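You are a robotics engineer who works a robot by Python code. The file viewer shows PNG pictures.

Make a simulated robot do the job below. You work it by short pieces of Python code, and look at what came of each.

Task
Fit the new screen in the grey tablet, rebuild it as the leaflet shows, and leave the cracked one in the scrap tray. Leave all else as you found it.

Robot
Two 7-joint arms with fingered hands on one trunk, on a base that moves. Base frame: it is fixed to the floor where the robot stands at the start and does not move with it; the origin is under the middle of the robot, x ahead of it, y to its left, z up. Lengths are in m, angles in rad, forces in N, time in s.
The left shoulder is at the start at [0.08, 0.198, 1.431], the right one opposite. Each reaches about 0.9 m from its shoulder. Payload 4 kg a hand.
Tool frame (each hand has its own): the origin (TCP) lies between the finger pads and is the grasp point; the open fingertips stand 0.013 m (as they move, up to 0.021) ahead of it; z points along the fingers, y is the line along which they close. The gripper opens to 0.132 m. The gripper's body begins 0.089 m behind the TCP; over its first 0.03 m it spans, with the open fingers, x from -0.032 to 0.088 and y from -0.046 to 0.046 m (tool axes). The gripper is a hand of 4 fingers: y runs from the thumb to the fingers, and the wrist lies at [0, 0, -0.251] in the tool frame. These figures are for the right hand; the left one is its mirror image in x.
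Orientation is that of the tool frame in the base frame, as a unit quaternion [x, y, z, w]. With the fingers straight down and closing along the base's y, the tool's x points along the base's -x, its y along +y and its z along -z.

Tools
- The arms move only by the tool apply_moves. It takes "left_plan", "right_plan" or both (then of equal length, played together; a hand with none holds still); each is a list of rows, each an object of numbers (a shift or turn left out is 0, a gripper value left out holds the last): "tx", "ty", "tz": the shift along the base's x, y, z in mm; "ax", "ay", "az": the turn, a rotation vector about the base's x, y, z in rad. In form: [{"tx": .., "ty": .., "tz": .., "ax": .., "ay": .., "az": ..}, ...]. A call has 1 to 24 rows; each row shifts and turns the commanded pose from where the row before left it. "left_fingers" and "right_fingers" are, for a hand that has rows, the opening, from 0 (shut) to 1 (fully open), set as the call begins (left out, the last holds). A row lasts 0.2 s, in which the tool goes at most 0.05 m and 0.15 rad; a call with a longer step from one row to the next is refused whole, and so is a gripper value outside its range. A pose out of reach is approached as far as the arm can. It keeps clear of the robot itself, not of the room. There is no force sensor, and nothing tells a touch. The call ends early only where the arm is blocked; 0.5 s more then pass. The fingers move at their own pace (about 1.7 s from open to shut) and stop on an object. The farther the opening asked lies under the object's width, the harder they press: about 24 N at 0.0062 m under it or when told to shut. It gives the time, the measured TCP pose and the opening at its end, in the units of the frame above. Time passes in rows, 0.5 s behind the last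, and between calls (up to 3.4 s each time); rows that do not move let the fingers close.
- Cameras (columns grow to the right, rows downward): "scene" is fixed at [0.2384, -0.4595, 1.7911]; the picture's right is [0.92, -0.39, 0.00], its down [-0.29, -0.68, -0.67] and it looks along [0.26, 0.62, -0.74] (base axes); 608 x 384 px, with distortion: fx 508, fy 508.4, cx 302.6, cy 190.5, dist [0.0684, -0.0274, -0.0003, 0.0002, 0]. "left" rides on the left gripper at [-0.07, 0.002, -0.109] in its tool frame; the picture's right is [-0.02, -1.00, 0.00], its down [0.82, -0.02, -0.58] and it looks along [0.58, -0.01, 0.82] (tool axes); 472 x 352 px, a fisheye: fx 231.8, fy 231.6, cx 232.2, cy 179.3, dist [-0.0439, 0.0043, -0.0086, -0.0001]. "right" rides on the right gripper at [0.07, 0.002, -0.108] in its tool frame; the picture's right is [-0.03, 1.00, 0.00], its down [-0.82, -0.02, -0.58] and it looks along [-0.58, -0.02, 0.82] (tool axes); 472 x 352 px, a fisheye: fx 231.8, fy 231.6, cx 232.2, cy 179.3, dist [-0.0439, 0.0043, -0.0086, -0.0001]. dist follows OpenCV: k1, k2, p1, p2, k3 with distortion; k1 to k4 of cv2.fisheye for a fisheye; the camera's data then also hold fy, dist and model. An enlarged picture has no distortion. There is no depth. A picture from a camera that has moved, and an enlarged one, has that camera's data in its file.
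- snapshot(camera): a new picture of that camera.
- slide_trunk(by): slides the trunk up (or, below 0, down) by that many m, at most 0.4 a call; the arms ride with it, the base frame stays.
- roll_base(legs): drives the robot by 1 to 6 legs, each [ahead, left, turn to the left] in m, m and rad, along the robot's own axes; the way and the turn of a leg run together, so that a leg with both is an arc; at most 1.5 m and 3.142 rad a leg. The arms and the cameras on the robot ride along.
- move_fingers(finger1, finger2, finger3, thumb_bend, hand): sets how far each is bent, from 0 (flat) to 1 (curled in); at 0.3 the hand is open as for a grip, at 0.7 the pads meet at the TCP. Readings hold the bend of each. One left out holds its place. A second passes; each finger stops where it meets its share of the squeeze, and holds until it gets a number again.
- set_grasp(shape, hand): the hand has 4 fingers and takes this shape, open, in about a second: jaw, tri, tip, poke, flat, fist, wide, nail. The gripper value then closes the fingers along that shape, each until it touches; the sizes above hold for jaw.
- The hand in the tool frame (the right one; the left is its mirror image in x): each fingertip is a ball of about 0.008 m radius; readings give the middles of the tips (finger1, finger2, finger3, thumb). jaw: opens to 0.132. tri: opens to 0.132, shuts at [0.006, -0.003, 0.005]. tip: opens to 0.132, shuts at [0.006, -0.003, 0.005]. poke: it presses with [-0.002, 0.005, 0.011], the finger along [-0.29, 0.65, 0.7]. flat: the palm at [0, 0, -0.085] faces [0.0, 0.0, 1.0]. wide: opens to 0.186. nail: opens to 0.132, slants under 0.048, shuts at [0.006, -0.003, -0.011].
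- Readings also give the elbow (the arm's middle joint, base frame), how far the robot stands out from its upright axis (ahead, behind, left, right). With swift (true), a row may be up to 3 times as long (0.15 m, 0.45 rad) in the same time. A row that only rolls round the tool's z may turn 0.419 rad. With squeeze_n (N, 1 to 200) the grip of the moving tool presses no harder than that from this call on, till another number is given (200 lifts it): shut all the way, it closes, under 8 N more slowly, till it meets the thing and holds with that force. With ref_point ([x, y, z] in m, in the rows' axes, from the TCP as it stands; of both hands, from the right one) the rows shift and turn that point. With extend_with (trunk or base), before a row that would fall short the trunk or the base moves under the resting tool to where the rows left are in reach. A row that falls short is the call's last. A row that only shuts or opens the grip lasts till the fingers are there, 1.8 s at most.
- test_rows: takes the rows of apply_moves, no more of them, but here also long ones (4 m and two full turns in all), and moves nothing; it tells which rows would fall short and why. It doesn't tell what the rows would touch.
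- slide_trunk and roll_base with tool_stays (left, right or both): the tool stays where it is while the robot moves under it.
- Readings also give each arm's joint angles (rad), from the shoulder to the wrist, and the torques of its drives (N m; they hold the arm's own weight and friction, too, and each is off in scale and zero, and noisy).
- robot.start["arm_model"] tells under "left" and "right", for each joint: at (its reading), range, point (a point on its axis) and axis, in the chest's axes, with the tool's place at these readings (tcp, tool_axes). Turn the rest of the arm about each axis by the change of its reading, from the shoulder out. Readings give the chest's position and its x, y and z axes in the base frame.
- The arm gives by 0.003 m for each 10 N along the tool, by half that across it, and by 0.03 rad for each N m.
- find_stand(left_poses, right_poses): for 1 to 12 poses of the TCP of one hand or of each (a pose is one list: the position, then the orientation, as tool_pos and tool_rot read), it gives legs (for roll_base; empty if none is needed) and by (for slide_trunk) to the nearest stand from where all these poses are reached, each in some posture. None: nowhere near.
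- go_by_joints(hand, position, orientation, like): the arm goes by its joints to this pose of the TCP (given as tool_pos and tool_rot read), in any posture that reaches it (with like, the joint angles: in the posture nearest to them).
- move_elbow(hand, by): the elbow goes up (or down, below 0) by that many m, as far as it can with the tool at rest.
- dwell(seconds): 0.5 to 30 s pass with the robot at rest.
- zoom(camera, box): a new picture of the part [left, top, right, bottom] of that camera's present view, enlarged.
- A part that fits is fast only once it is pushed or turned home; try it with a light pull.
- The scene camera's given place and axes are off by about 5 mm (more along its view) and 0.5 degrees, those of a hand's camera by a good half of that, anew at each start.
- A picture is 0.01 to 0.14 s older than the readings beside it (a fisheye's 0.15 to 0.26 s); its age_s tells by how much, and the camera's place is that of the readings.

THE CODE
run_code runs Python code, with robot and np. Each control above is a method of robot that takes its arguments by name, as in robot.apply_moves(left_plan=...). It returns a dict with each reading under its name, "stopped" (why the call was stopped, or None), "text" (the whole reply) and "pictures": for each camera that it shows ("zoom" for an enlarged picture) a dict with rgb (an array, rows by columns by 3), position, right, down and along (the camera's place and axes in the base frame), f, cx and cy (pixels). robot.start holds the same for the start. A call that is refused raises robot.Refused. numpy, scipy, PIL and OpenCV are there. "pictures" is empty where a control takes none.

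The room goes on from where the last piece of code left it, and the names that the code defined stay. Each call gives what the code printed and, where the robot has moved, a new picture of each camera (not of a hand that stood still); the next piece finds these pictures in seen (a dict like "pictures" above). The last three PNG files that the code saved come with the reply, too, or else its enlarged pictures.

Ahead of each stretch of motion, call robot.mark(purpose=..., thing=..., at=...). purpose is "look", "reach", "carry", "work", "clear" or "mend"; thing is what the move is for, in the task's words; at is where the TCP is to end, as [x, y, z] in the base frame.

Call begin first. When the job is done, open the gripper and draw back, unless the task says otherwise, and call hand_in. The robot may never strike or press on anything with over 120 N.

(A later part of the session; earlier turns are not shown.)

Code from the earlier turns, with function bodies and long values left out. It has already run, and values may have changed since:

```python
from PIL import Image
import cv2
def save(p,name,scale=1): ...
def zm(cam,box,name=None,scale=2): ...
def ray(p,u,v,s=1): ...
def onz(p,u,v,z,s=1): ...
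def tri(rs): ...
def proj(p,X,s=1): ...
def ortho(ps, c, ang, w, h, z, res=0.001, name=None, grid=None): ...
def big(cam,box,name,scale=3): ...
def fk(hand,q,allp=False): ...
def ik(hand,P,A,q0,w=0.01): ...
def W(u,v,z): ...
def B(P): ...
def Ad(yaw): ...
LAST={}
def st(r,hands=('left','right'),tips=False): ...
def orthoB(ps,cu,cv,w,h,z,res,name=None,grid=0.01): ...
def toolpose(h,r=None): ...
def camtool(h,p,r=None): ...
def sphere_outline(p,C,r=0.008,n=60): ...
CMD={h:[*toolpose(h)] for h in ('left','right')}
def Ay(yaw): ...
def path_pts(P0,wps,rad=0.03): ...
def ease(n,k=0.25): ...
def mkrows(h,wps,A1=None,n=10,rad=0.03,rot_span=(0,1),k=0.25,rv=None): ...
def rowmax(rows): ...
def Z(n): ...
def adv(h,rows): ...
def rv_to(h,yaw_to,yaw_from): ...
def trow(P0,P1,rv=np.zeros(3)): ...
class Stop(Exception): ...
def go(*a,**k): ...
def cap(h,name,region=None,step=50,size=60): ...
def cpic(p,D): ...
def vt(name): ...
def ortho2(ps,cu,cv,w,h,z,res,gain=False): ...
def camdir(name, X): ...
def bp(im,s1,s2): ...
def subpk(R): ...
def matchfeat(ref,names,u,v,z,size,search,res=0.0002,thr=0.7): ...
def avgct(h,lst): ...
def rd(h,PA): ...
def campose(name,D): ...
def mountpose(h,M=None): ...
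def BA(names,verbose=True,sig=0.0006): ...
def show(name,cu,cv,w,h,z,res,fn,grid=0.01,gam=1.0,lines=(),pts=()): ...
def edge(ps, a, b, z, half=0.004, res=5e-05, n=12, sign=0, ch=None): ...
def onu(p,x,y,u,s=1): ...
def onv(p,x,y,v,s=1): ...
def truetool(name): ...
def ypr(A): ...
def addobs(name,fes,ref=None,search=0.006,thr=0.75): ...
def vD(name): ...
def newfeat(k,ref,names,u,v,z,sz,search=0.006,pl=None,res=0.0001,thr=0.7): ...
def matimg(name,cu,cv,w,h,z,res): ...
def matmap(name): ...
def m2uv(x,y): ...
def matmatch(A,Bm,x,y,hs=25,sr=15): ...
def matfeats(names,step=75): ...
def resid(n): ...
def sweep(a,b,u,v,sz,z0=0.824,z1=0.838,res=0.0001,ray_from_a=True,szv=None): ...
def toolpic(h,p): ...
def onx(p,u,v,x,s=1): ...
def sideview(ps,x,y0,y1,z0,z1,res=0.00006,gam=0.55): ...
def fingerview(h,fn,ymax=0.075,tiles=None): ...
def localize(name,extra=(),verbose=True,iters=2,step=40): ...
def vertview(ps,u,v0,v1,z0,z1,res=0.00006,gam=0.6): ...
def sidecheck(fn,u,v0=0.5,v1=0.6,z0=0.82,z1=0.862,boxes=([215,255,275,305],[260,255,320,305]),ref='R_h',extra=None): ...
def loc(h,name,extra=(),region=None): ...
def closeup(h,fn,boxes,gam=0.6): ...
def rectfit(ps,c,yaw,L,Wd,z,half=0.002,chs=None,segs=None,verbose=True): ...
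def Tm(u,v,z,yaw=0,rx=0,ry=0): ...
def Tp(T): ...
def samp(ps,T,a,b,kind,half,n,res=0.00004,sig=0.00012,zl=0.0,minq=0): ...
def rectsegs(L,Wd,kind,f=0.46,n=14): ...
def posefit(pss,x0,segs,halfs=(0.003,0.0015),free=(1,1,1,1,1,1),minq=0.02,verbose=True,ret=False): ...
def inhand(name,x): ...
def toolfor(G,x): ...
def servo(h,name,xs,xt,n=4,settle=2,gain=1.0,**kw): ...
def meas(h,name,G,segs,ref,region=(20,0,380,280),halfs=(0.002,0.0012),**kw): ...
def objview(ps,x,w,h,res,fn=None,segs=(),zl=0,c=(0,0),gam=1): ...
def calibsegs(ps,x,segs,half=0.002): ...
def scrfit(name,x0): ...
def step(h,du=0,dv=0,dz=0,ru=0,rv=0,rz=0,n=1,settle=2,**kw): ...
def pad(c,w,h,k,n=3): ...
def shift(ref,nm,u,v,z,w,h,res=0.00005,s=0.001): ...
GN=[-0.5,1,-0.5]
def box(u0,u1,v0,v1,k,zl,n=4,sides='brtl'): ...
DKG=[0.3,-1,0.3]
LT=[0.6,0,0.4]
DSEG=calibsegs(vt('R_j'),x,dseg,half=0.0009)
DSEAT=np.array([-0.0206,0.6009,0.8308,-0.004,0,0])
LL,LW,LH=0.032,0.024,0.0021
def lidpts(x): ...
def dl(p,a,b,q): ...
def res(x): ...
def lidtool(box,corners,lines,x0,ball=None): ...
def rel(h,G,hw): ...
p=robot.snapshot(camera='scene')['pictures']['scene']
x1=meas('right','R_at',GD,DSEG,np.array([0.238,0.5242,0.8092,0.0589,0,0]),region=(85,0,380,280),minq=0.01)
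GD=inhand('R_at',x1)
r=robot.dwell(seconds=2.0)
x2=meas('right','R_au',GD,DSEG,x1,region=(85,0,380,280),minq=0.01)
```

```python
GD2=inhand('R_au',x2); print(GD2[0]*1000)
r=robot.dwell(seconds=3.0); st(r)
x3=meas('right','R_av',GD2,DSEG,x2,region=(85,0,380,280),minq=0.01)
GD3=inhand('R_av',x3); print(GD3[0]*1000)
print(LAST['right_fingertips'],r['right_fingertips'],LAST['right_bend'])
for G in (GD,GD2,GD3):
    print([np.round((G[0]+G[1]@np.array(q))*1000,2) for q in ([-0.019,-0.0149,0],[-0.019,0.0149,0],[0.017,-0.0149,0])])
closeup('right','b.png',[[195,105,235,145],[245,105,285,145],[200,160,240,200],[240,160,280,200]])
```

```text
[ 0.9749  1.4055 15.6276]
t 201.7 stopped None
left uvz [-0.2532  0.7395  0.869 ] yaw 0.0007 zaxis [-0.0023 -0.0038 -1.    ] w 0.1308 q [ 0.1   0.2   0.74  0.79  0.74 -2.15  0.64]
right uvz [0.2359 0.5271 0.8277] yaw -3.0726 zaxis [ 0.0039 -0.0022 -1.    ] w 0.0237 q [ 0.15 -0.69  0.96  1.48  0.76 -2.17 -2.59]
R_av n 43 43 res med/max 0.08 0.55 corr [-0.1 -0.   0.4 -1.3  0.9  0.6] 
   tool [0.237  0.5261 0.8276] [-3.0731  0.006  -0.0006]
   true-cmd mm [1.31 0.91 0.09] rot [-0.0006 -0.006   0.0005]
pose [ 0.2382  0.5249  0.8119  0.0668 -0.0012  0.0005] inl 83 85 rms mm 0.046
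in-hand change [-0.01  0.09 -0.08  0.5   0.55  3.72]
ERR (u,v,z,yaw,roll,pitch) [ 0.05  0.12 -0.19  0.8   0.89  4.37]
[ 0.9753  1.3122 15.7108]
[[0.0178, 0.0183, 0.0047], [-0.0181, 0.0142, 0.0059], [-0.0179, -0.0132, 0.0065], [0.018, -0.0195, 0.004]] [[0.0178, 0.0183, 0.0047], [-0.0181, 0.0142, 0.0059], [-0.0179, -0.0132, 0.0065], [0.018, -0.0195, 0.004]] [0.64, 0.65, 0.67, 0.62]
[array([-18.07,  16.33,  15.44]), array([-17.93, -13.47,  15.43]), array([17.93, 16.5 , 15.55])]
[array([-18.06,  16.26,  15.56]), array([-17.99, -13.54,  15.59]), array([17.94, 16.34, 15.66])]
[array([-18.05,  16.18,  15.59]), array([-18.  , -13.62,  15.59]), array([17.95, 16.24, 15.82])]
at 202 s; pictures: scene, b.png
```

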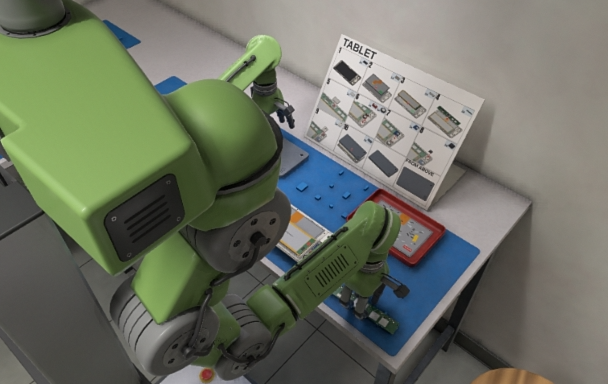

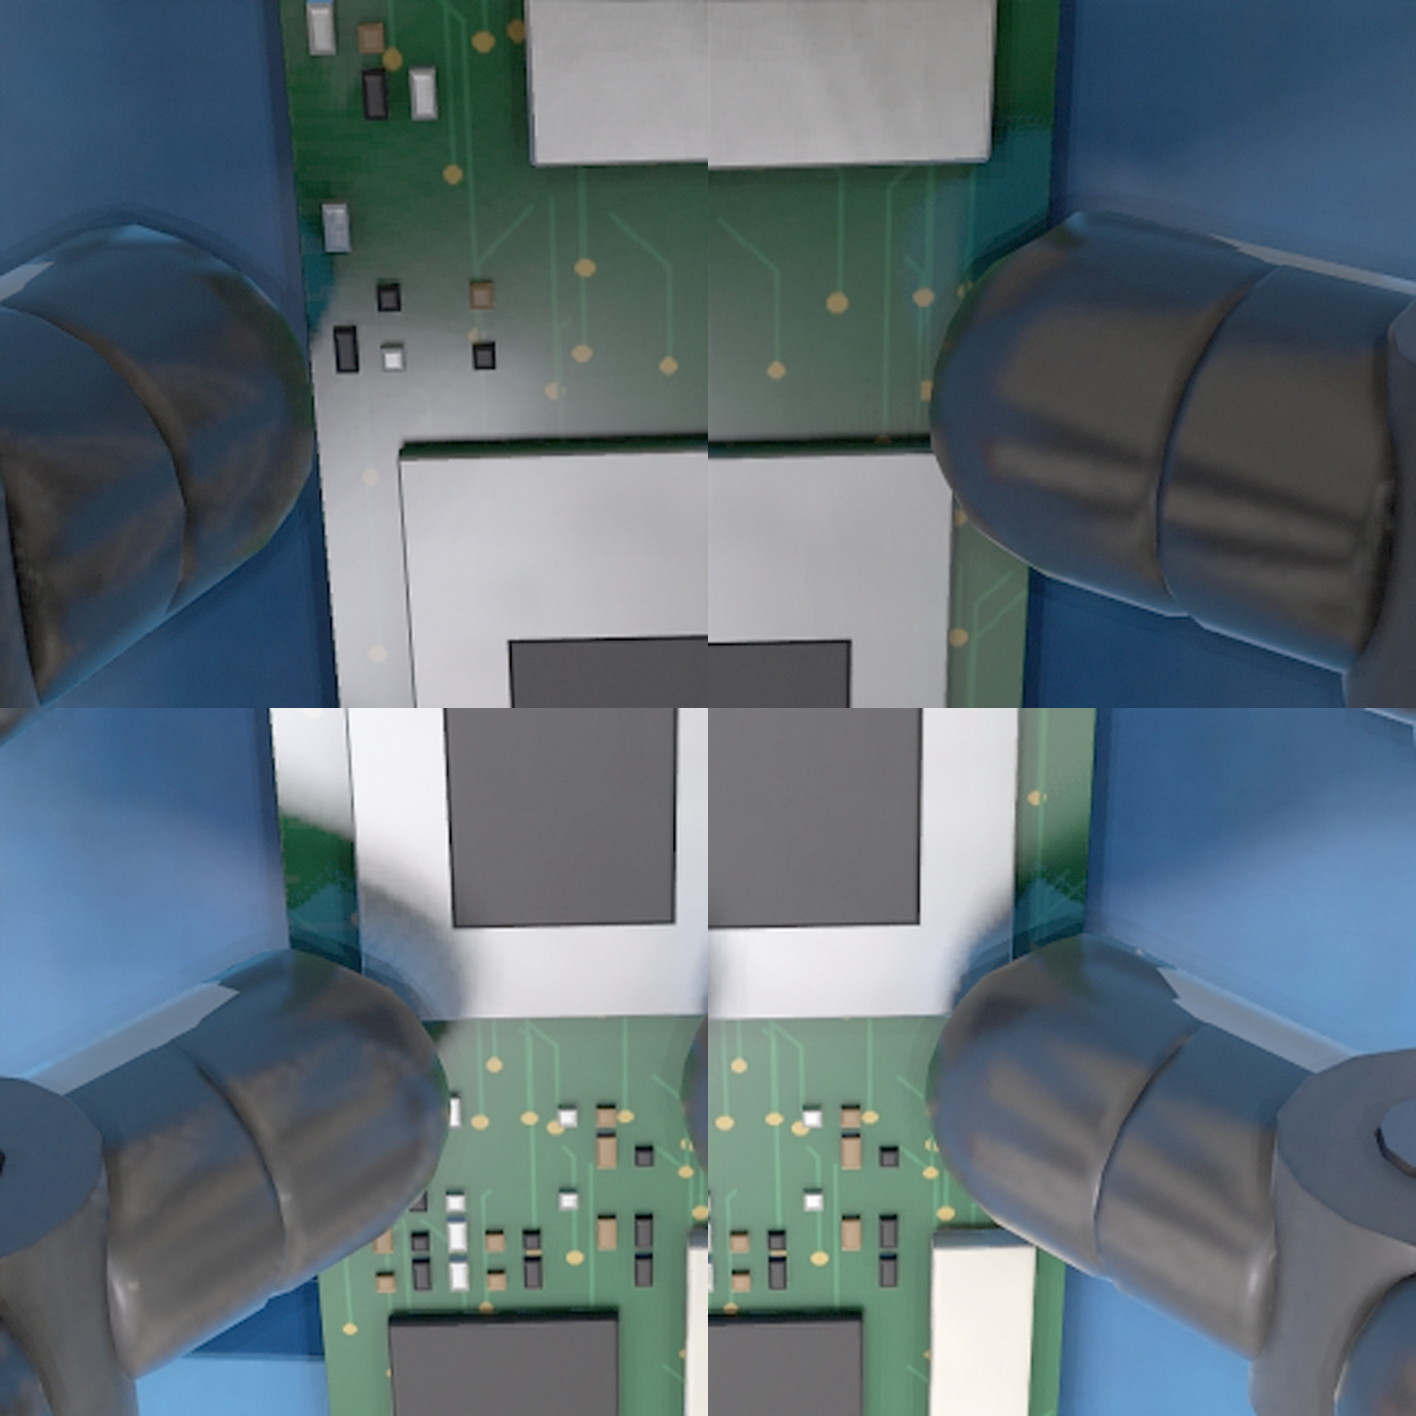

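```python
GD=GD3
tgt=np.array(DSEAT,float); tgt[2]+=0.0065; tgt[5]=-0.004
Pt,At=toolfor(GD,tgt); print(B(Pt),ypr(At))
# feed-forward of usual offset
Pc=Pt-W(0.0005,0.0008,0.0003)
rows=mkrows('right',[W(0.225,0.556,0.840),W(0.185,0.585,0.8605),W(0.03,0.602,0.8605),Pc],At,n=17,rad=0.03,rot_span=(0.1,0.8))
print(rowmax(rows))
P=CMD['right'][0].copy()
for r_ in rows:
    P=P+np.array([r_['tx'],r_['ty'],r_['tz']])/1000; print(np.round(B(P),4))
t=robot.test_rows(right_plan=rows); print(t['text'])
```

```text
[-0.0217  0.6022  0.853 ] [3.1393 0.0105 0.0002]
(np.float64(21.670292356824067), np.float64(0.007482197527770949))
[0.2343 0.5294 0.8292]
[0.2312 0.538  0.8327]
[0.2253 0.5505 0.8382]
[0.213  0.5641 0.846 ]
[0.1966 0.5758 0.8539]
[0.1772 0.5839 0.8589]
[0.1561 0.5882 0.8605]
[0.1345 0.5905 0.8605]
[0.113  0.5929 0.8605]
[0.0915 0.5953 0.8605]
[0.0699 0.5976 0.8605]
[0.0484 0.5999 0.8603]
[0.0268 0.6013 0.8592]
[0.0069 0.6017 0.857 ]
[-0.0079  0.6016  0.8548]
[-0.0176  0.6015  0.8534]
[-0.0222  0.6014  0.8527]
every row is in reach
right fingertips at the last pose, as now bent (base frame): [[0.528, 0.249, 0.847], [0.516, 0.283, 0.845], [0.542, 0.295, 0.845], [0.563, 0.265, 0.846]]
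at 202 s; pictures: scene
```

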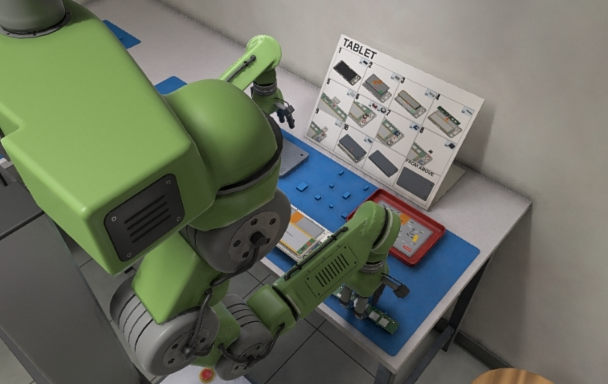

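```python
robot.mark(purpose='carry',thing='main board',at=list(Pc-np.array([0,0,0.0065])))
go(right=rows+Z(1))
xs=meas('right','R_aw',GD,DSEG,np.array(DSEAT),region=(85,0,380,280),minq=0.01,halfs=(0.003,0.002,0.0012))
G=inhand('R_aw',xs); print([np.round((G[0]+G[1]@np.array(q))*1000,2) for q in ([-0.019,-0.0149,0],[-0.019,0.0149,0],[0.017,-0.0149,0])])
objview(vt('R_aw'),xs,0.2,0.06,0.00015,'a.png',DSEG)
```

```text
t 205.5 stopped None
right uvz [-0.022  0.602  0.852] yaw -3.1409 zaxis [ 0.0089  0.0009 -1.    ] w 0.0237 q [-0.56 -0.22  1.02  0.95  0.76 -2.18 -1.81]
   cmd [-0.0222  0.6014  0.8527] meas-cmd mm [ 0.2  0.6 -0.7] rot [0.0008 0.0016 0.003 ]
R_aw n 79 79 res med/max 0.08 0.34 corr [-1.2 -0.8  2.1  0.4  0.7  0.2] 
   tool [-0.0209  0.6018  0.8521] [ 3.1394  0.0112 -0.0006]
   true-cmd mm [ 1.29  0.34 -0.61] rot [-0.0007 -0.0007  0.0001]
pose [-0.0198  0.6006  0.8364 -0.0036 -0.0006 -0.0045] inl 85 85 rms mm 0.018
in-hand change [-0.    0.14  0.01  0.25  0.11  0.23]
ERR (u,v,z,yaw,roll,pitch) [ 0.8  -0.32  5.6   0.36 -0.63 -4.52]
[array([-18.05,  16.04,  15.58]), array([-18.  , -13.76,  15.58]), array([17.95, 16.09, 15.82])]
at 206 s; pictures: scene, right, a.png
```

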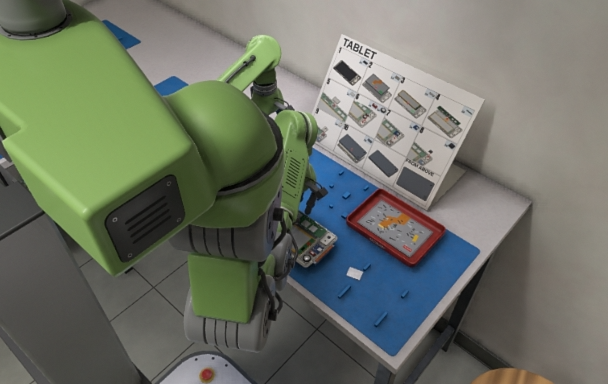

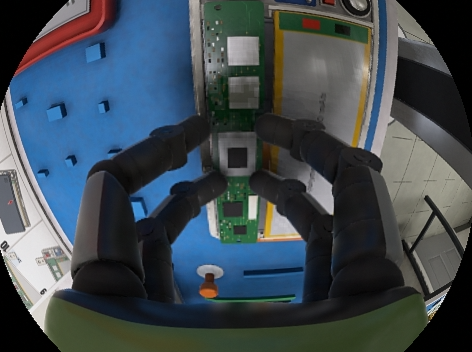

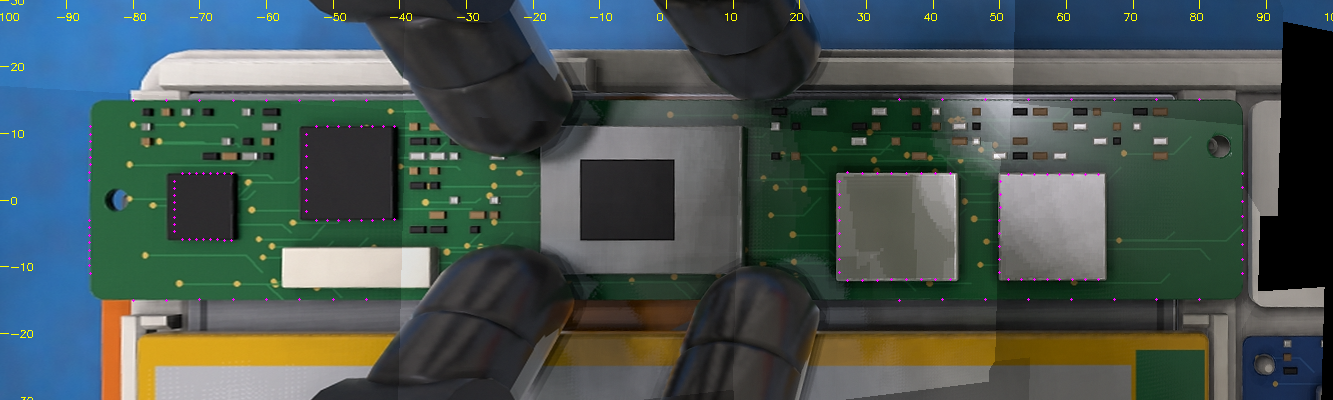

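```python
GD=G
step('right',du=-0.9,dv=0.35,dz=-1.6,n=1,settle=2)
xs=meas('right','R_ax',GD,DSEG,np.array(DSEAT),region=(85,0,380,280),minq=0.01)
objview(vt('R_ax'),xs,0.2,0.06,0.00015,'a.png',DSEG)
```

```text
t 206.4 stopped None
right uvz [-0.024   0.6022  0.8501] yaw -3.1409 zaxis [ 0.0072 -0.0001 -1.    ] w 0.0237 q [-0.56 -0.22  1.01  0.95  0.76 -2.18 -1.82]
   cmd [-0.0231  0.6018  0.8511] meas-cmd mm [-0.9  0.5 -1. ] rot [-0.0003  0.0033  0.003 ]
R_ax n 79 79 res med/max 0.09 0.46 corr [0.5 0.4 0.5 0.4 0.3 1. ] 
   tool [-0.0227  0.6022  0.85  ] [ 3.1401  0.0099 -0.0007]
   true-cmd mm [ 0.44  0.41 -1.14] rot [-0.0009  0.0006  0.0008]
pose [-0.0216  0.601   0.8342 -0.0029 -0.0009 -0.0032] inl 85 85 rms mm 0.019
in-hand change [-0.01  0.   -0.03  0.04 -0.12  0.06]
ERR (u,v,z,yaw,roll,pitch) [-0.98  0.09  3.44  1.1  -0.88 -3.15]
at 206 s; pictures: scene, a.png
```

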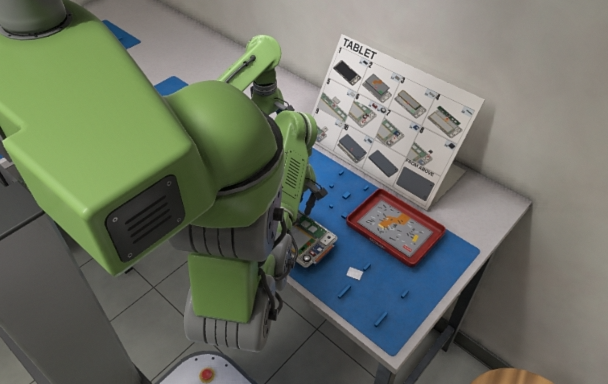

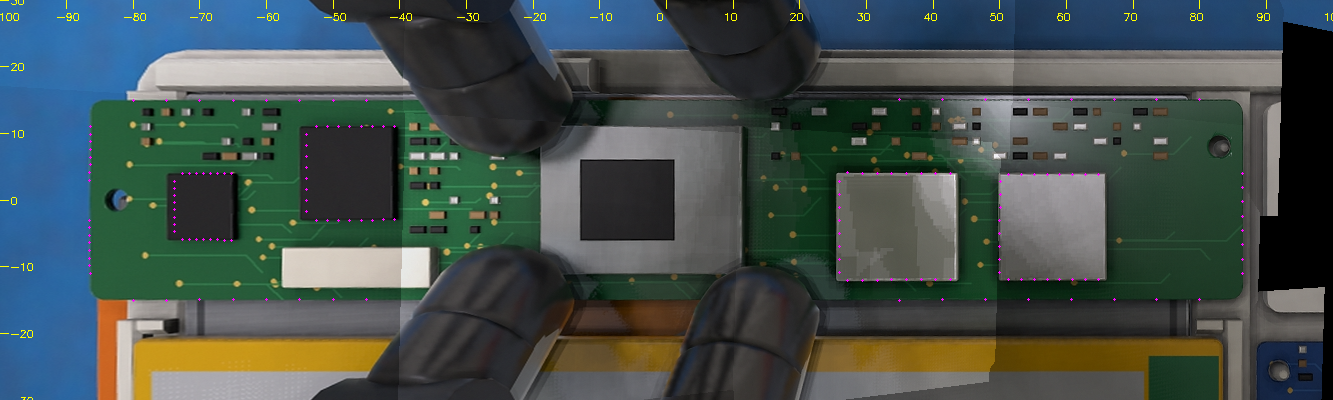

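```python
step('right',du=1.0,dv=-0.05,dz=-0.7,n=1,settle=2)
xs=meas('right','R_ay',GD,DSEG,np.array(DSEAT),region=(85,0,380,280),minq=0.01)
objview(vt('R_ay'),xs,0.2,0.06,0.00015,'a.png',DSEG)
```

```text
t 207.1 stopped None
right uvz [-0.0222  0.603   0.8497] yaw -3.1409 zaxis [ 0.0072 -0.0001 -1.    ] w 0.0237 q [-0.55 -0.22  1.01  0.96  0.75 -2.18 -1.82]
   cmd [-0.0221  0.6017  0.8504] meas-cmd mm [-0.   1.3 -0.7] rot [-0.0003  0.0033  0.003 ]
R_ay n 77 77 res med/max 0.09 0.3 corr [ 0.7 -1.2 -0.  -0.2  1.1 -0.1] 
   tool [-0.0211  0.6026  0.8495] [ 3.1405  0.0093 -0.0009]
   true-cmd mm [ 1.    0.87 -0.9 ] rot [-0.001   0.0012  0.0012]
pose [-0.02    0.6014  0.8338 -0.0026 -0.0012 -0.0021] inl 85 85 rms mm 0.023
in-hand change [ 0.    0.   -0.03 -0.01 -0.3   0.55]
ERR (u,v,z,yaw,roll,pitch) [ 0.58  0.5   2.98  1.41 -1.23 -2.05]
at 207 s; pictures: scene, a.png
```

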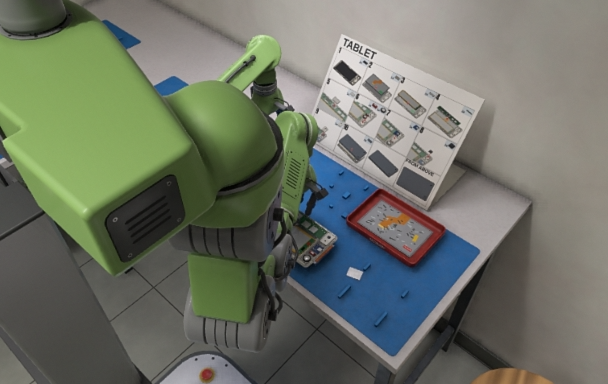

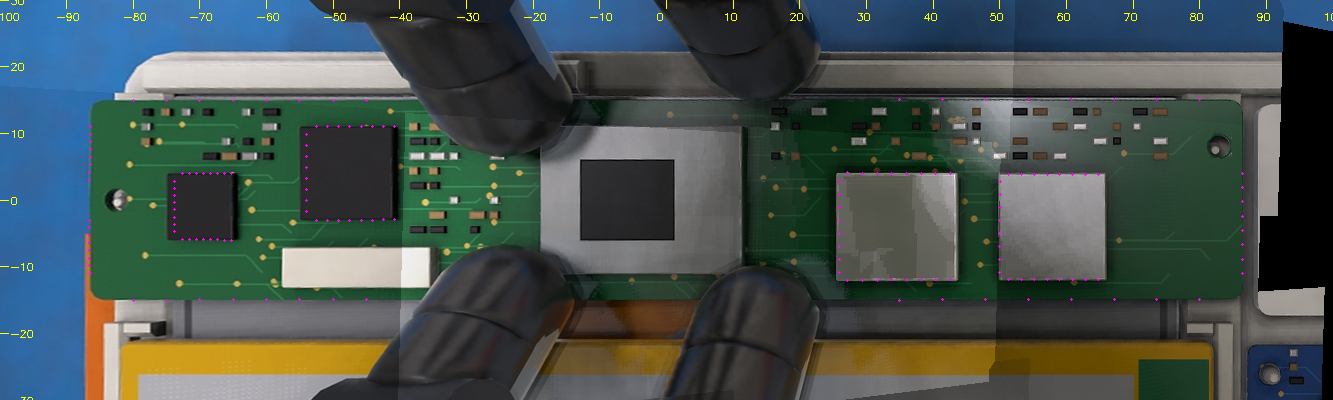

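```python
step('right',du=-0.2,dv=-0.45,dz=-2.2,n=2,settle=2)
xs=meas('right','R_az',GD,DSEG,np.array(DSEAT),region=(85,0,380,280),minq=0.01)
objview(vt('R_az'),xs,0.2,0.06,0.00015,'a.png',DSEG)
print(LAST['right_fingertips'])
```

```text
t 208.1 stopped None
right uvz [-0.023   0.6013  0.8465] yaw -3.1436 zaxis [ 0.0072 -0.0001 -1.    ] w 0.0237 q [-0.56 -0.22  1.    0.95  0.75 -2.17 -1.83]
   cmd [-0.0223  0.6013  0.8482] meas-cmd mm [-0.6  0.  -1.7] rot [-0.0003  0.0033  0.0002]
R_az n 75 75 res med/max 0.09 0.42 corr [0.2 1.  1.1 0.6 1.8 1.1] 
   tool [-0.0222  0.6017  0.8472] [ 3.1404  0.0087 -0.0002]
   true-cmd mm [ 0.18  0.42 -1.03] rot [-0.0004  0.0018  0.001 ]
pose [-0.0209  0.6007  0.8316 -0.0029 -0.0038 -0.0057] inl 85 85 rms mm 0.021
in-hand change [ 0.12  0.22  0.11 -0.18 -3.57 -3.68]
ERR (u,v,z,yaw,roll,pitch) [-0.33 -0.17  0.79  1.1  -3.84 -5.7 ]
[[0.0178, 0.0183, 0.0047], [-0.0181, 0.0142, 0.0059], [-0.0179, -0.0132, 0.0065], [0.018, -0.0195, 0.004]]
at 208 s; pictures: scene, a.png
```

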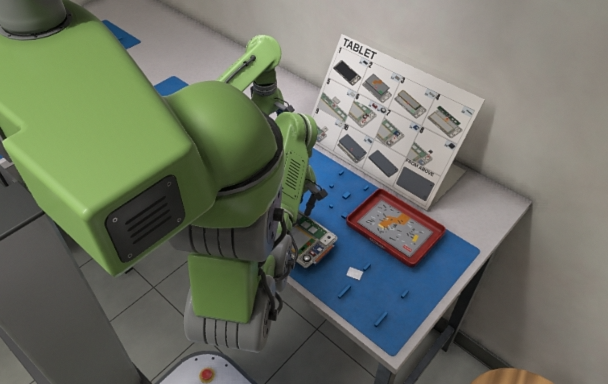

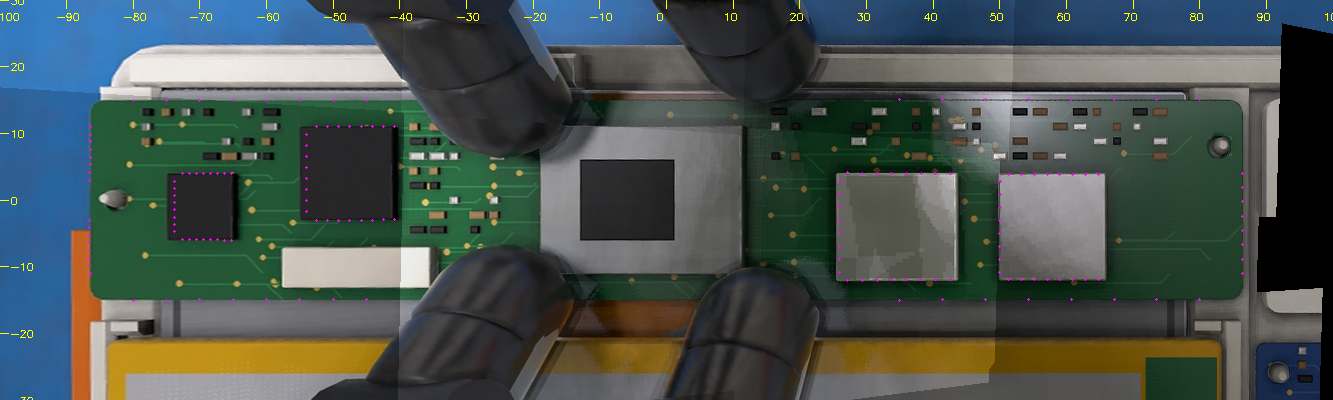

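```python
robot.mark(purpose='clear',thing='main board',at=list(CMD['right'][0]+np.array([0,0,0.008])))
r=robot.move_fingers(hand='right',finger1=0.63,finger2=0.63,finger3=0.63); st(r)
print(LAST['right_fingertips'],LAST['right_bend'])
xs=meas('right','R_ba',GD,DSEG,np.array(DSEAT),region=(85,0,380,280),minq=0.01)
rel('right',inhand('R_ba',xs),0.0149)
objview(vt('R_ba'),xs,0.2,0.06,0.00015,'a.png',DSEG)
```

```text
t 209.4 stopped None
left uvz [-0.2538  0.7394  0.869 ] yaw 0.0007 zaxis [-0.0006 -0.0028 -1.    ] w 0.1308 q [ 0.1   0.19  0.75  0.79  0.75 -2.16  0.64]
right uvz [-0.0231  0.6013  0.8468] yaw -3.1436 zaxis [ 0.0083 -0.0018 -1.    ] w 0.0246 q [-0.56 -0.22  1.01  0.95  0.75 -2.17 -1.82]
[[0.0184, 0.0191, 0.005], [-0.0183, 0.017, 0.0071], [-0.0181, -0.0181, 0.0059], [0.018, -0.0195, 0.004]] [0.63, 0.64, 0.63, 0.62]
R_ba n 81 81 res med/max 0.09 0.49 corr [-0.5  0.4  1.4  0.   1.7  1.1] 
   tool [-0.0222  0.6022  0.8474] [ 3.14    0.0085 -0.0008]
   true-cmd mm [ 0.13  0.98 -0.84] rot [-0.001   0.0019  0.0007]
pose [-0.0209  0.6007  0.8307 -0.0048  0.0009  0.0006] inl 85 85 rms mm 0.022
in-hand change [ 0.18 -0.37 -0.94 -1.69  1.75  2.39]
ERR (u,v,z,yaw,roll,pitch) [-0.32 -0.21 -0.07 -0.79  0.86  0.56]
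tips in part frame (x, outside edge, above top): [(np.float64(17.2), np.float64(2.6), np.float64(11.8)), (np.float64(-19.5), np.float64(0.6), np.float64(9.4)), (np.float64(-19.4), np.float64(4.7), np.float64(10.5)), (np.float64(16.7), np.float64(6.2), np.float64(12.8))]
at 209 s; pictures: scene, a.png
```

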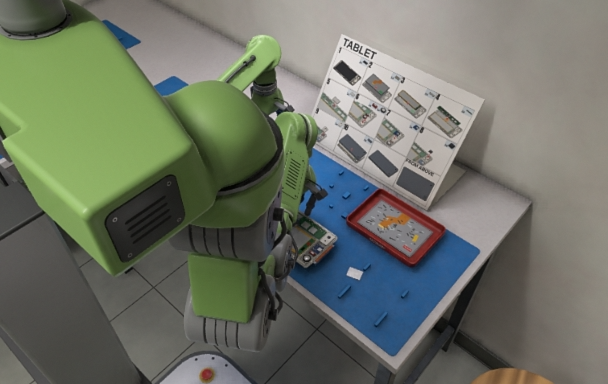

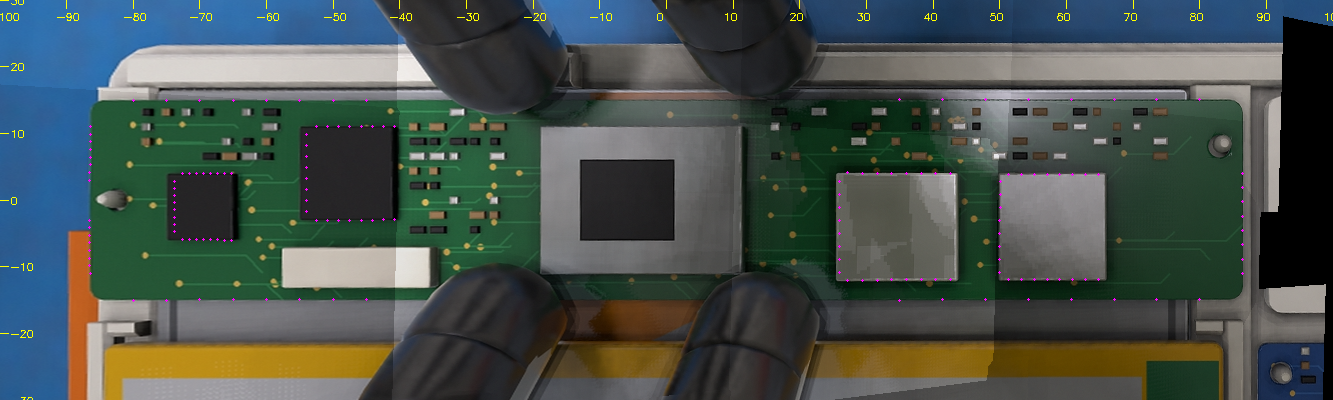

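```python
XDS=xs.copy()
step('right',dv=-1.0,dz=6,n=2,settle=0)
robot.mark(purpose='work',thing='main board',at=list(W(-0.0786,0.6009,0.828)))
rows=mkrows('right',[W(-0.04,0.6005,0.853),W(-0.0786,0.6005,0.842)],Ay(np.pi-0.004),n=7,rad=0.02)
go(right=rows+Z(1),right_fingers=0.014/0.132,squeeze_n=5,tips=True)
print(LAST['right_shape'],LAST['right_bend'])
P,A=loc('right','R_bb',region=(85,0,380,280))
xs=posefit(vt('R_bb'),XDS,DSEG,halfs=(0.002,0.0012),minq=0.01); print((xs-np.array(DSEAT))*1000)
rel('right',inhand('R_bb',xs),0.0149)
objview(vt('R_bb'),xs,0.2,0.06,0.00015,'a.png',DSEG)
```

```text
t 210.3 stopped None
right uvz [-0.0219  0.6     0.8535] yaw -3.1436 zaxis [ 0.0072 -0.0001 -1.    ] w 0.0261 q [-0.56 -0.23  1.03  0.96  0.76 -2.19 -1.81]
   cmd [-0.0223  0.6003  0.8542] meas-cmd mm [ 0.4 -0.2 -0.7] rot [-0.0003  0.0033  0.0002]
t 212.3 stopped None
right uvz [-0.0786  0.6018  0.8387] yaw -3.1436 zaxis [-0.0017 -0.0011 -1.    ] w 0.0144 q [-0.66 -0.07  0.93  0.84  0.71 -2.09 -1.76]
   tips [[0.0183, 0.0153, -0.0111], [-0.018, 0.0154, -0.0104], [-0.0183, -0.0142, -0.0108], [0.018, -0.0159, -0.0111]] tq [0.27, 9.59, 19.33, 8.91, -0.03, 0.06, -0.03]
   cmd [-0.0786  0.6005  0.842 ] meas-cmd mm [-0.   1.3 -3.3] rot [-0.0011  0.0017  0.002 ]
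nail [0.71, 0.71, 0.71, 0.56]
R_bb n 85 85 res med/max 0.09 0.5 corr [ 0.7  1.8  0.3 -0.3  1.4  1.8] 
   tool [-0.0783  0.6012  0.8398] [ 3.1399  0.0011 -0.0024]
   true-cmd mm [ 0.32  0.72 -2.16] rot [-0.0024 -0.0011  0.0023]
pose [-0.0207  0.6008  0.8311 -0.0084  0.0019 -0.0004] inl 35 36 rms mm 0.044
[-0.1431 -0.0602  0.3324 -4.4173  1.9471 -0.4414]
tips in part frame (x, outside edge, above top): [(np.float64(-39.1), np.float64(0.3), np.float64(19.9)), (np.float64(-75.4), np.float64(0.7), np.float64(19.2)), (np.float64(-75.9), np.float64(-0.9), np.float64(19.5)), (np.float64(-39.6), np.float64(1.1), np.float64(19.8))]
at 212 s; pictures: scene, right, a.png
```

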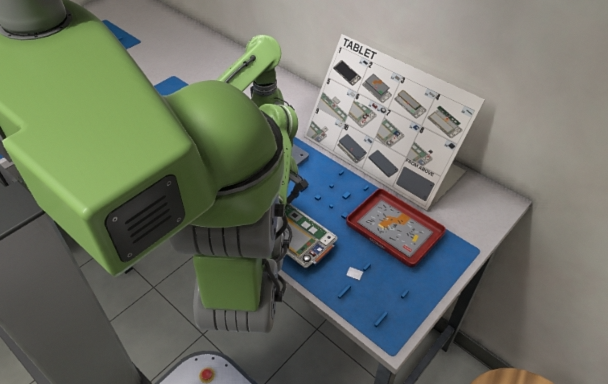

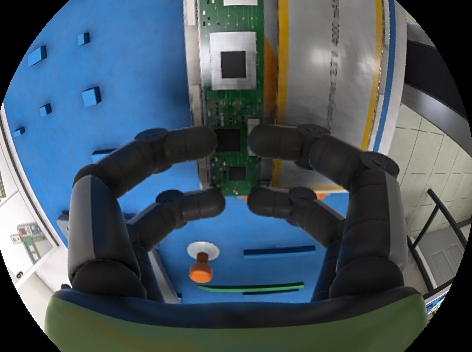

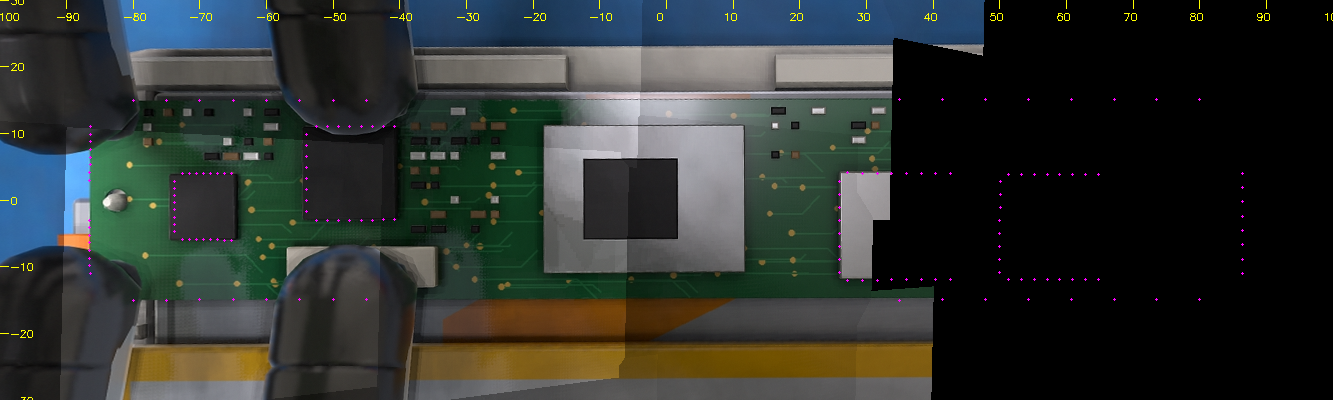

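```python
rows=mkrows('right',[W(-0.0786,0.6003,0.8305)],None,n=4)
go(right=rows+Z(1),tips=True)
P,A=loc('right','R_bc',region=(85,0,380,280))
xs=posefit(vt('R_bc'),XDS,DSEG,halfs=(0.002,0.0012),minq=0.01); print((xs-np.array(DSEAT))*1000)
rel('right',inhand('R_bc',xs),0.0149)
objview(vt('R_bc'),xs,0.2,0.06,0.00015,'a.png',DSEG)
```

```text
t 213.4 stopped None
right uvz [-0.0802  0.5989  0.8307] yaw -3.1453 zaxis [-0.0028  0.0006 -1.    ] w 0.0143 q [-0.66 -0.06  0.9   0.84  0.69 -2.06 -1.78]
   tips [[0.0183, 0.0153, -0.0111], [-0.018, 0.0154, -0.0104], [-0.0183, -0.0142, -0.0108], [0.018, -0.0159, -0.0111]] tq [-0.42, 8.73, 15.6, 6.18, 0.08, 0.16, -0.04]
   cmd [-0.0786  0.6003  0.8305] meas-cmd mm [-1.6 -1.4  0.2] rot [0.0006 0.0028 0.0003]
R_bc n 70 70 res med/max 0.08 0.31 corr [ 2.1  0.   1.9 -1.9  1.7  0.3] 
   tool [-0.0785  0.6013  0.8305] [ 3.1393  0.0012 -0.0007]
   true-cmd mm [ 0.14  1.03 -0.04] rot [-0.0007 -0.0012  0.0017]
pose [-0.0208  0.6011  0.831  -0.0042 -0.0018 -0.0004] inl 32 34 rms mm 0.03
[-0.1713  0.2331  0.2204 -0.1692 -1.7482 -0.3828]
tips in part frame (x, outside edge, above top): [(np.float64(-39.4), np.float64(0.4), np.float64(10.6)), (np.float64(-75.7), np.float64(0.6), np.float64(9.8)), (np.float64(-76.0), np.float64(-0.8), np.float64(10.3)), (np.float64(-39.7), np.float64(1.0), np.float64(10.6))]
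at 213 s; pictures: scene, right, a.png
```

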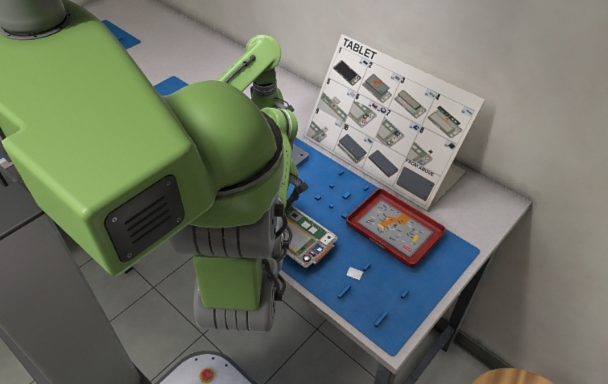

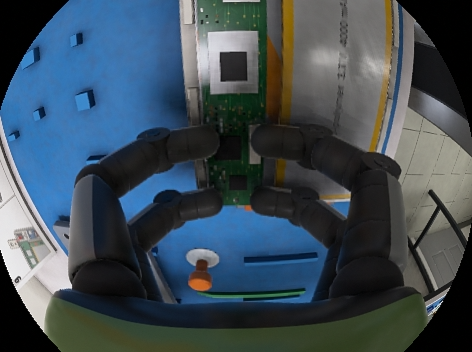

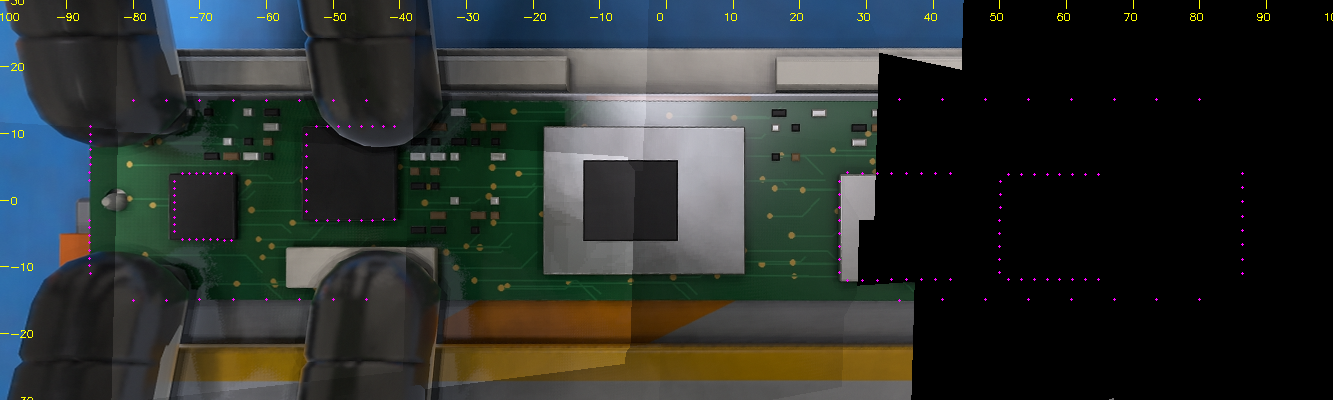

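```python
robot.mark(purpose='work',thing='main board',at=list(W(0.0334,0.6003,0.829)))
rows=[dict(tz=-1.5)]
P0=CMD['right'][0].copy(); CMD['right'][0]=P0+np.array([0,0,-0.0015])
r2=mkrows('right',[W(-0.0786,0.6003,0.846),W(0.0334,0.6000,0.846),W(0.0334,0.6000,0.8285)],None,n=12,rad=0.012)
CMD['right'][0]=P0
rows=[dict(tx=0,ty=0,tz=-1.5,ax=0,ay=0,az=0)]+Z(1)+r2+Z(1)
print(rowmax(rows))
go(right=rows,tips=True)
P,A=loc('right','R_bd',region=(85,0,380,280))
xs=posefit(vt('R_bd'),XDS,DSEG,halfs=(0.002,0.0012),minq=0.01); print((xs-np.array(DSEAT))*1000)
rel('right',inhand('R_bd',xs),0.0149)
objview(vt('R_bd'),xs,0.2,0.06,0.00015,'a.png',DSEG)
```

```text
(np.float64(14.466446096357577), np.float64(0.0))
t 216.9 stopped None
right uvz [0.034  0.5998 0.8298] yaw -3.1436 zaxis [-0.0044 -0.0005 -1.    ] w 0.0145 q [-0.43 -0.33  1.    1.04  0.73 -2.12 -1.98]
   tips [[0.0184, 0.014, -0.0112], [-0.0182, 0.0142, -0.0113], [-0.0183, -0.0142, -0.0108], [0.018, -0.0159, -0.0111]] tq [-0.06, 5.78, 14.85, 6.38, 0.01, 0.28, 0.04]
   cmd [0.0334 0.6    0.8285] meas-cmd mm [ 0.6 -0.2  1.3] rot [-0.0005  0.0044  0.002 ]
R_bd n 66 66 res med/max 0.09 0.33 corr [ 0.8 -0.1 -0.1 -0.4  0.9  0.3] 
   tool [0.0345 0.6004 0.8297] [ 3.1401 -0.0005 -0.0012]
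   true-cmd mm [1.08 0.41 1.22] rot [-0.0012  0.0005  0.0025]
pose [-0.0209  0.6012  0.8308 -0.0056  0.0024 -0.0003] inl 73 74 rms mm 0.053
[-0.3078  0.2783  0.0505 -1.5798  2.4483 -0.3262]
tips in part frame (x, outside edge, above top): [(np.float64(73.9), np.float64(-0.6), np.float64(10.1)), (np.float64(37.3), np.float64(-0.2), np.float64(10.2)), (np.float64(37.0), np.float64(-1.2), np.float64(9.6)), (np.float64(73.3), np.float64(0.7), np.float64(9.9))]
at 217 s; pictures: scene, right, a.png
```

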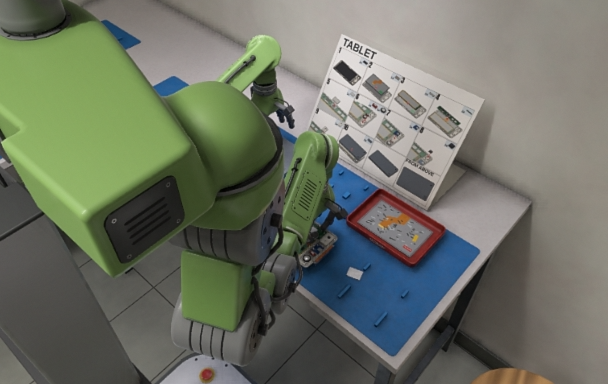

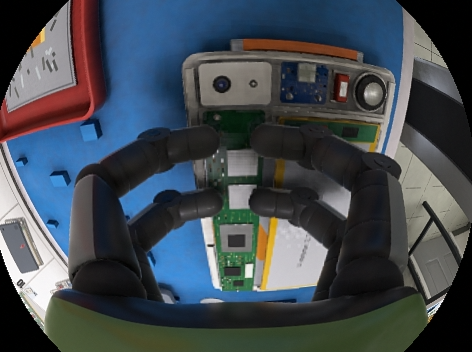

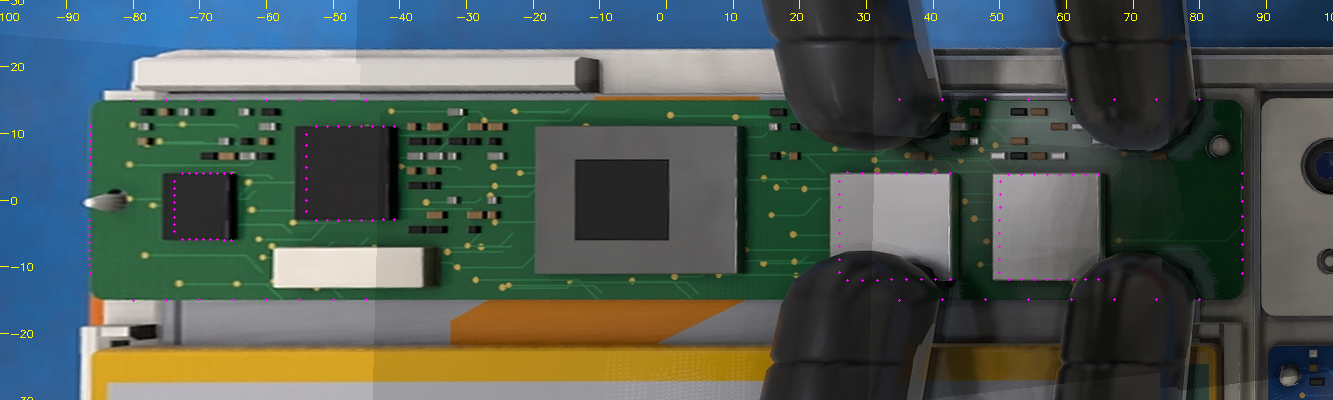

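```python
print(LL,LW,LH, LT, GN, DKG); print(DSEG[:3])
pc=cpic(robot.snapshot(camera='scene')['pictures']['scene'],vD('S0'))
uv=proj(pc,W(0.173,0.586,0.802)[None])[0]; print(uv)
zz=cpic(zm('scene',[uv[0]-30,uv[1]-30,uv[0]+30,uv[1]+30]),vD('S0'))
a=show([zz],0.175,0.588,0.09,0.09,0.8021,0.00015,None)
b=show('R_at',0.175,0.588,0.09,0.09,0.8021,0.00015,None)
Image.fromarray(np.hstack([a,b])).save('a.png')
```

```text
0.032 0.024 0.0021 [0.6, 0, 0.4] [-0.5, 1, -0.5] [0.3, -1, 0.3]
[((np.float64(-0.08), np.float64(-0.015010373582157987)), (np.float64(-0.045), np.float64(-0.014949626417841998)), [-0.5, 1, -0.5], 8, 0), ((np.float64(0.035), np.float64(-0.015008118223990629)), (np.float64(0.08), np.float64(-0.014893643605440609)), [-0.5, 1, -0.5], 8, 0), ((np.float64(0.08), np.float64(0.015090874072701583)), (np.float64(0.035), np.float64(0.015109545724814972)), [-0.5, 1, -0.5], 8, 0)]
[354.4335 272.7114]
at 217 s; pictures: a.png
```

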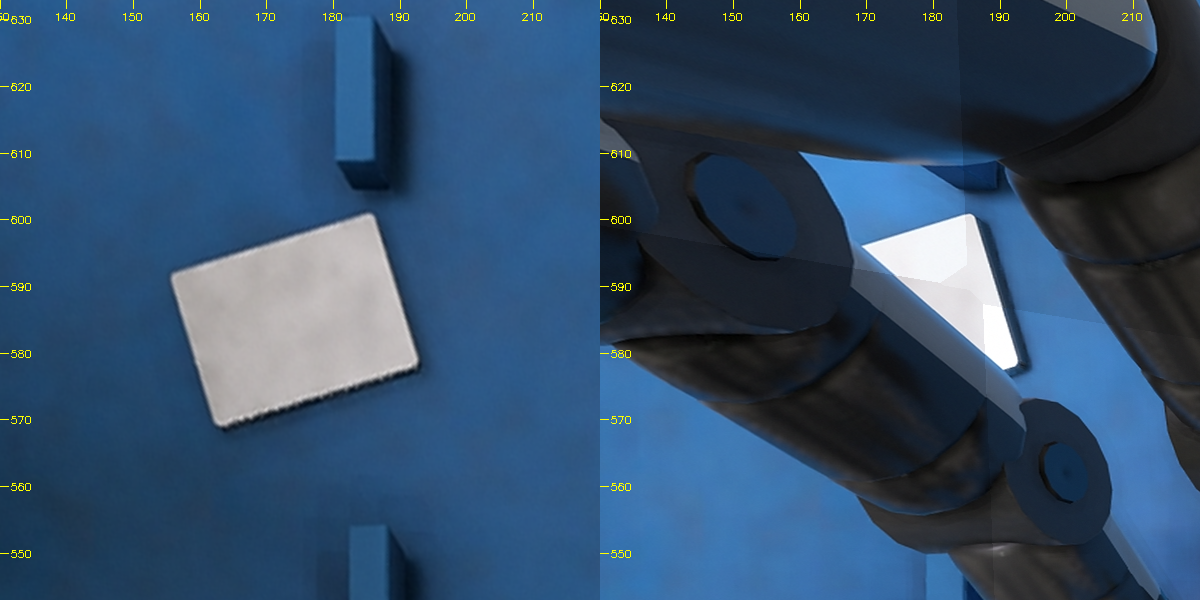

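```python
LSEG=rectsegs(LL,LW,LT,f=0.42,n=8)
xl0=posefit([zz],[0.1743,0.585,0.8021,0.293,0,0],LSEG,halfs=(0.002,0.0012),free=(1,1,0,1,0,0),minq=0.01)
tiles=[zm('right',[x,y,x+60,y+60]) for x in (70,120,170,235,285,335) for y in (105,150,195)]
ps=[toolpic('right',p) for p in tiles]
T=LAST['right_fingertips']; ims=[]
for x,idx in ((0.018,(0,3)),(0.027,(0,3)),(-0.018,(1,2))):
    im,f=sideview(ps,x,-0.07,0.07,-0.045,0.005,0.00011)
    for i in idx: cv2.drawMarker(im,f(T[i][1],T[i][2]),(255,0,0),0,12)
    ims.append(im)
Image.fromarray(np.vstack(ims)).save('a.png')
b=show('R_av',0.187,0.548,0.04,0.04,0.808,0.0001,'b.png')
```

```text
pose [0.1738 0.5838 0.8021 0.2952 0.     0.    ] inl 24 32 rms mm 0.024
at 217 s; pictures: a.png, b.png
```

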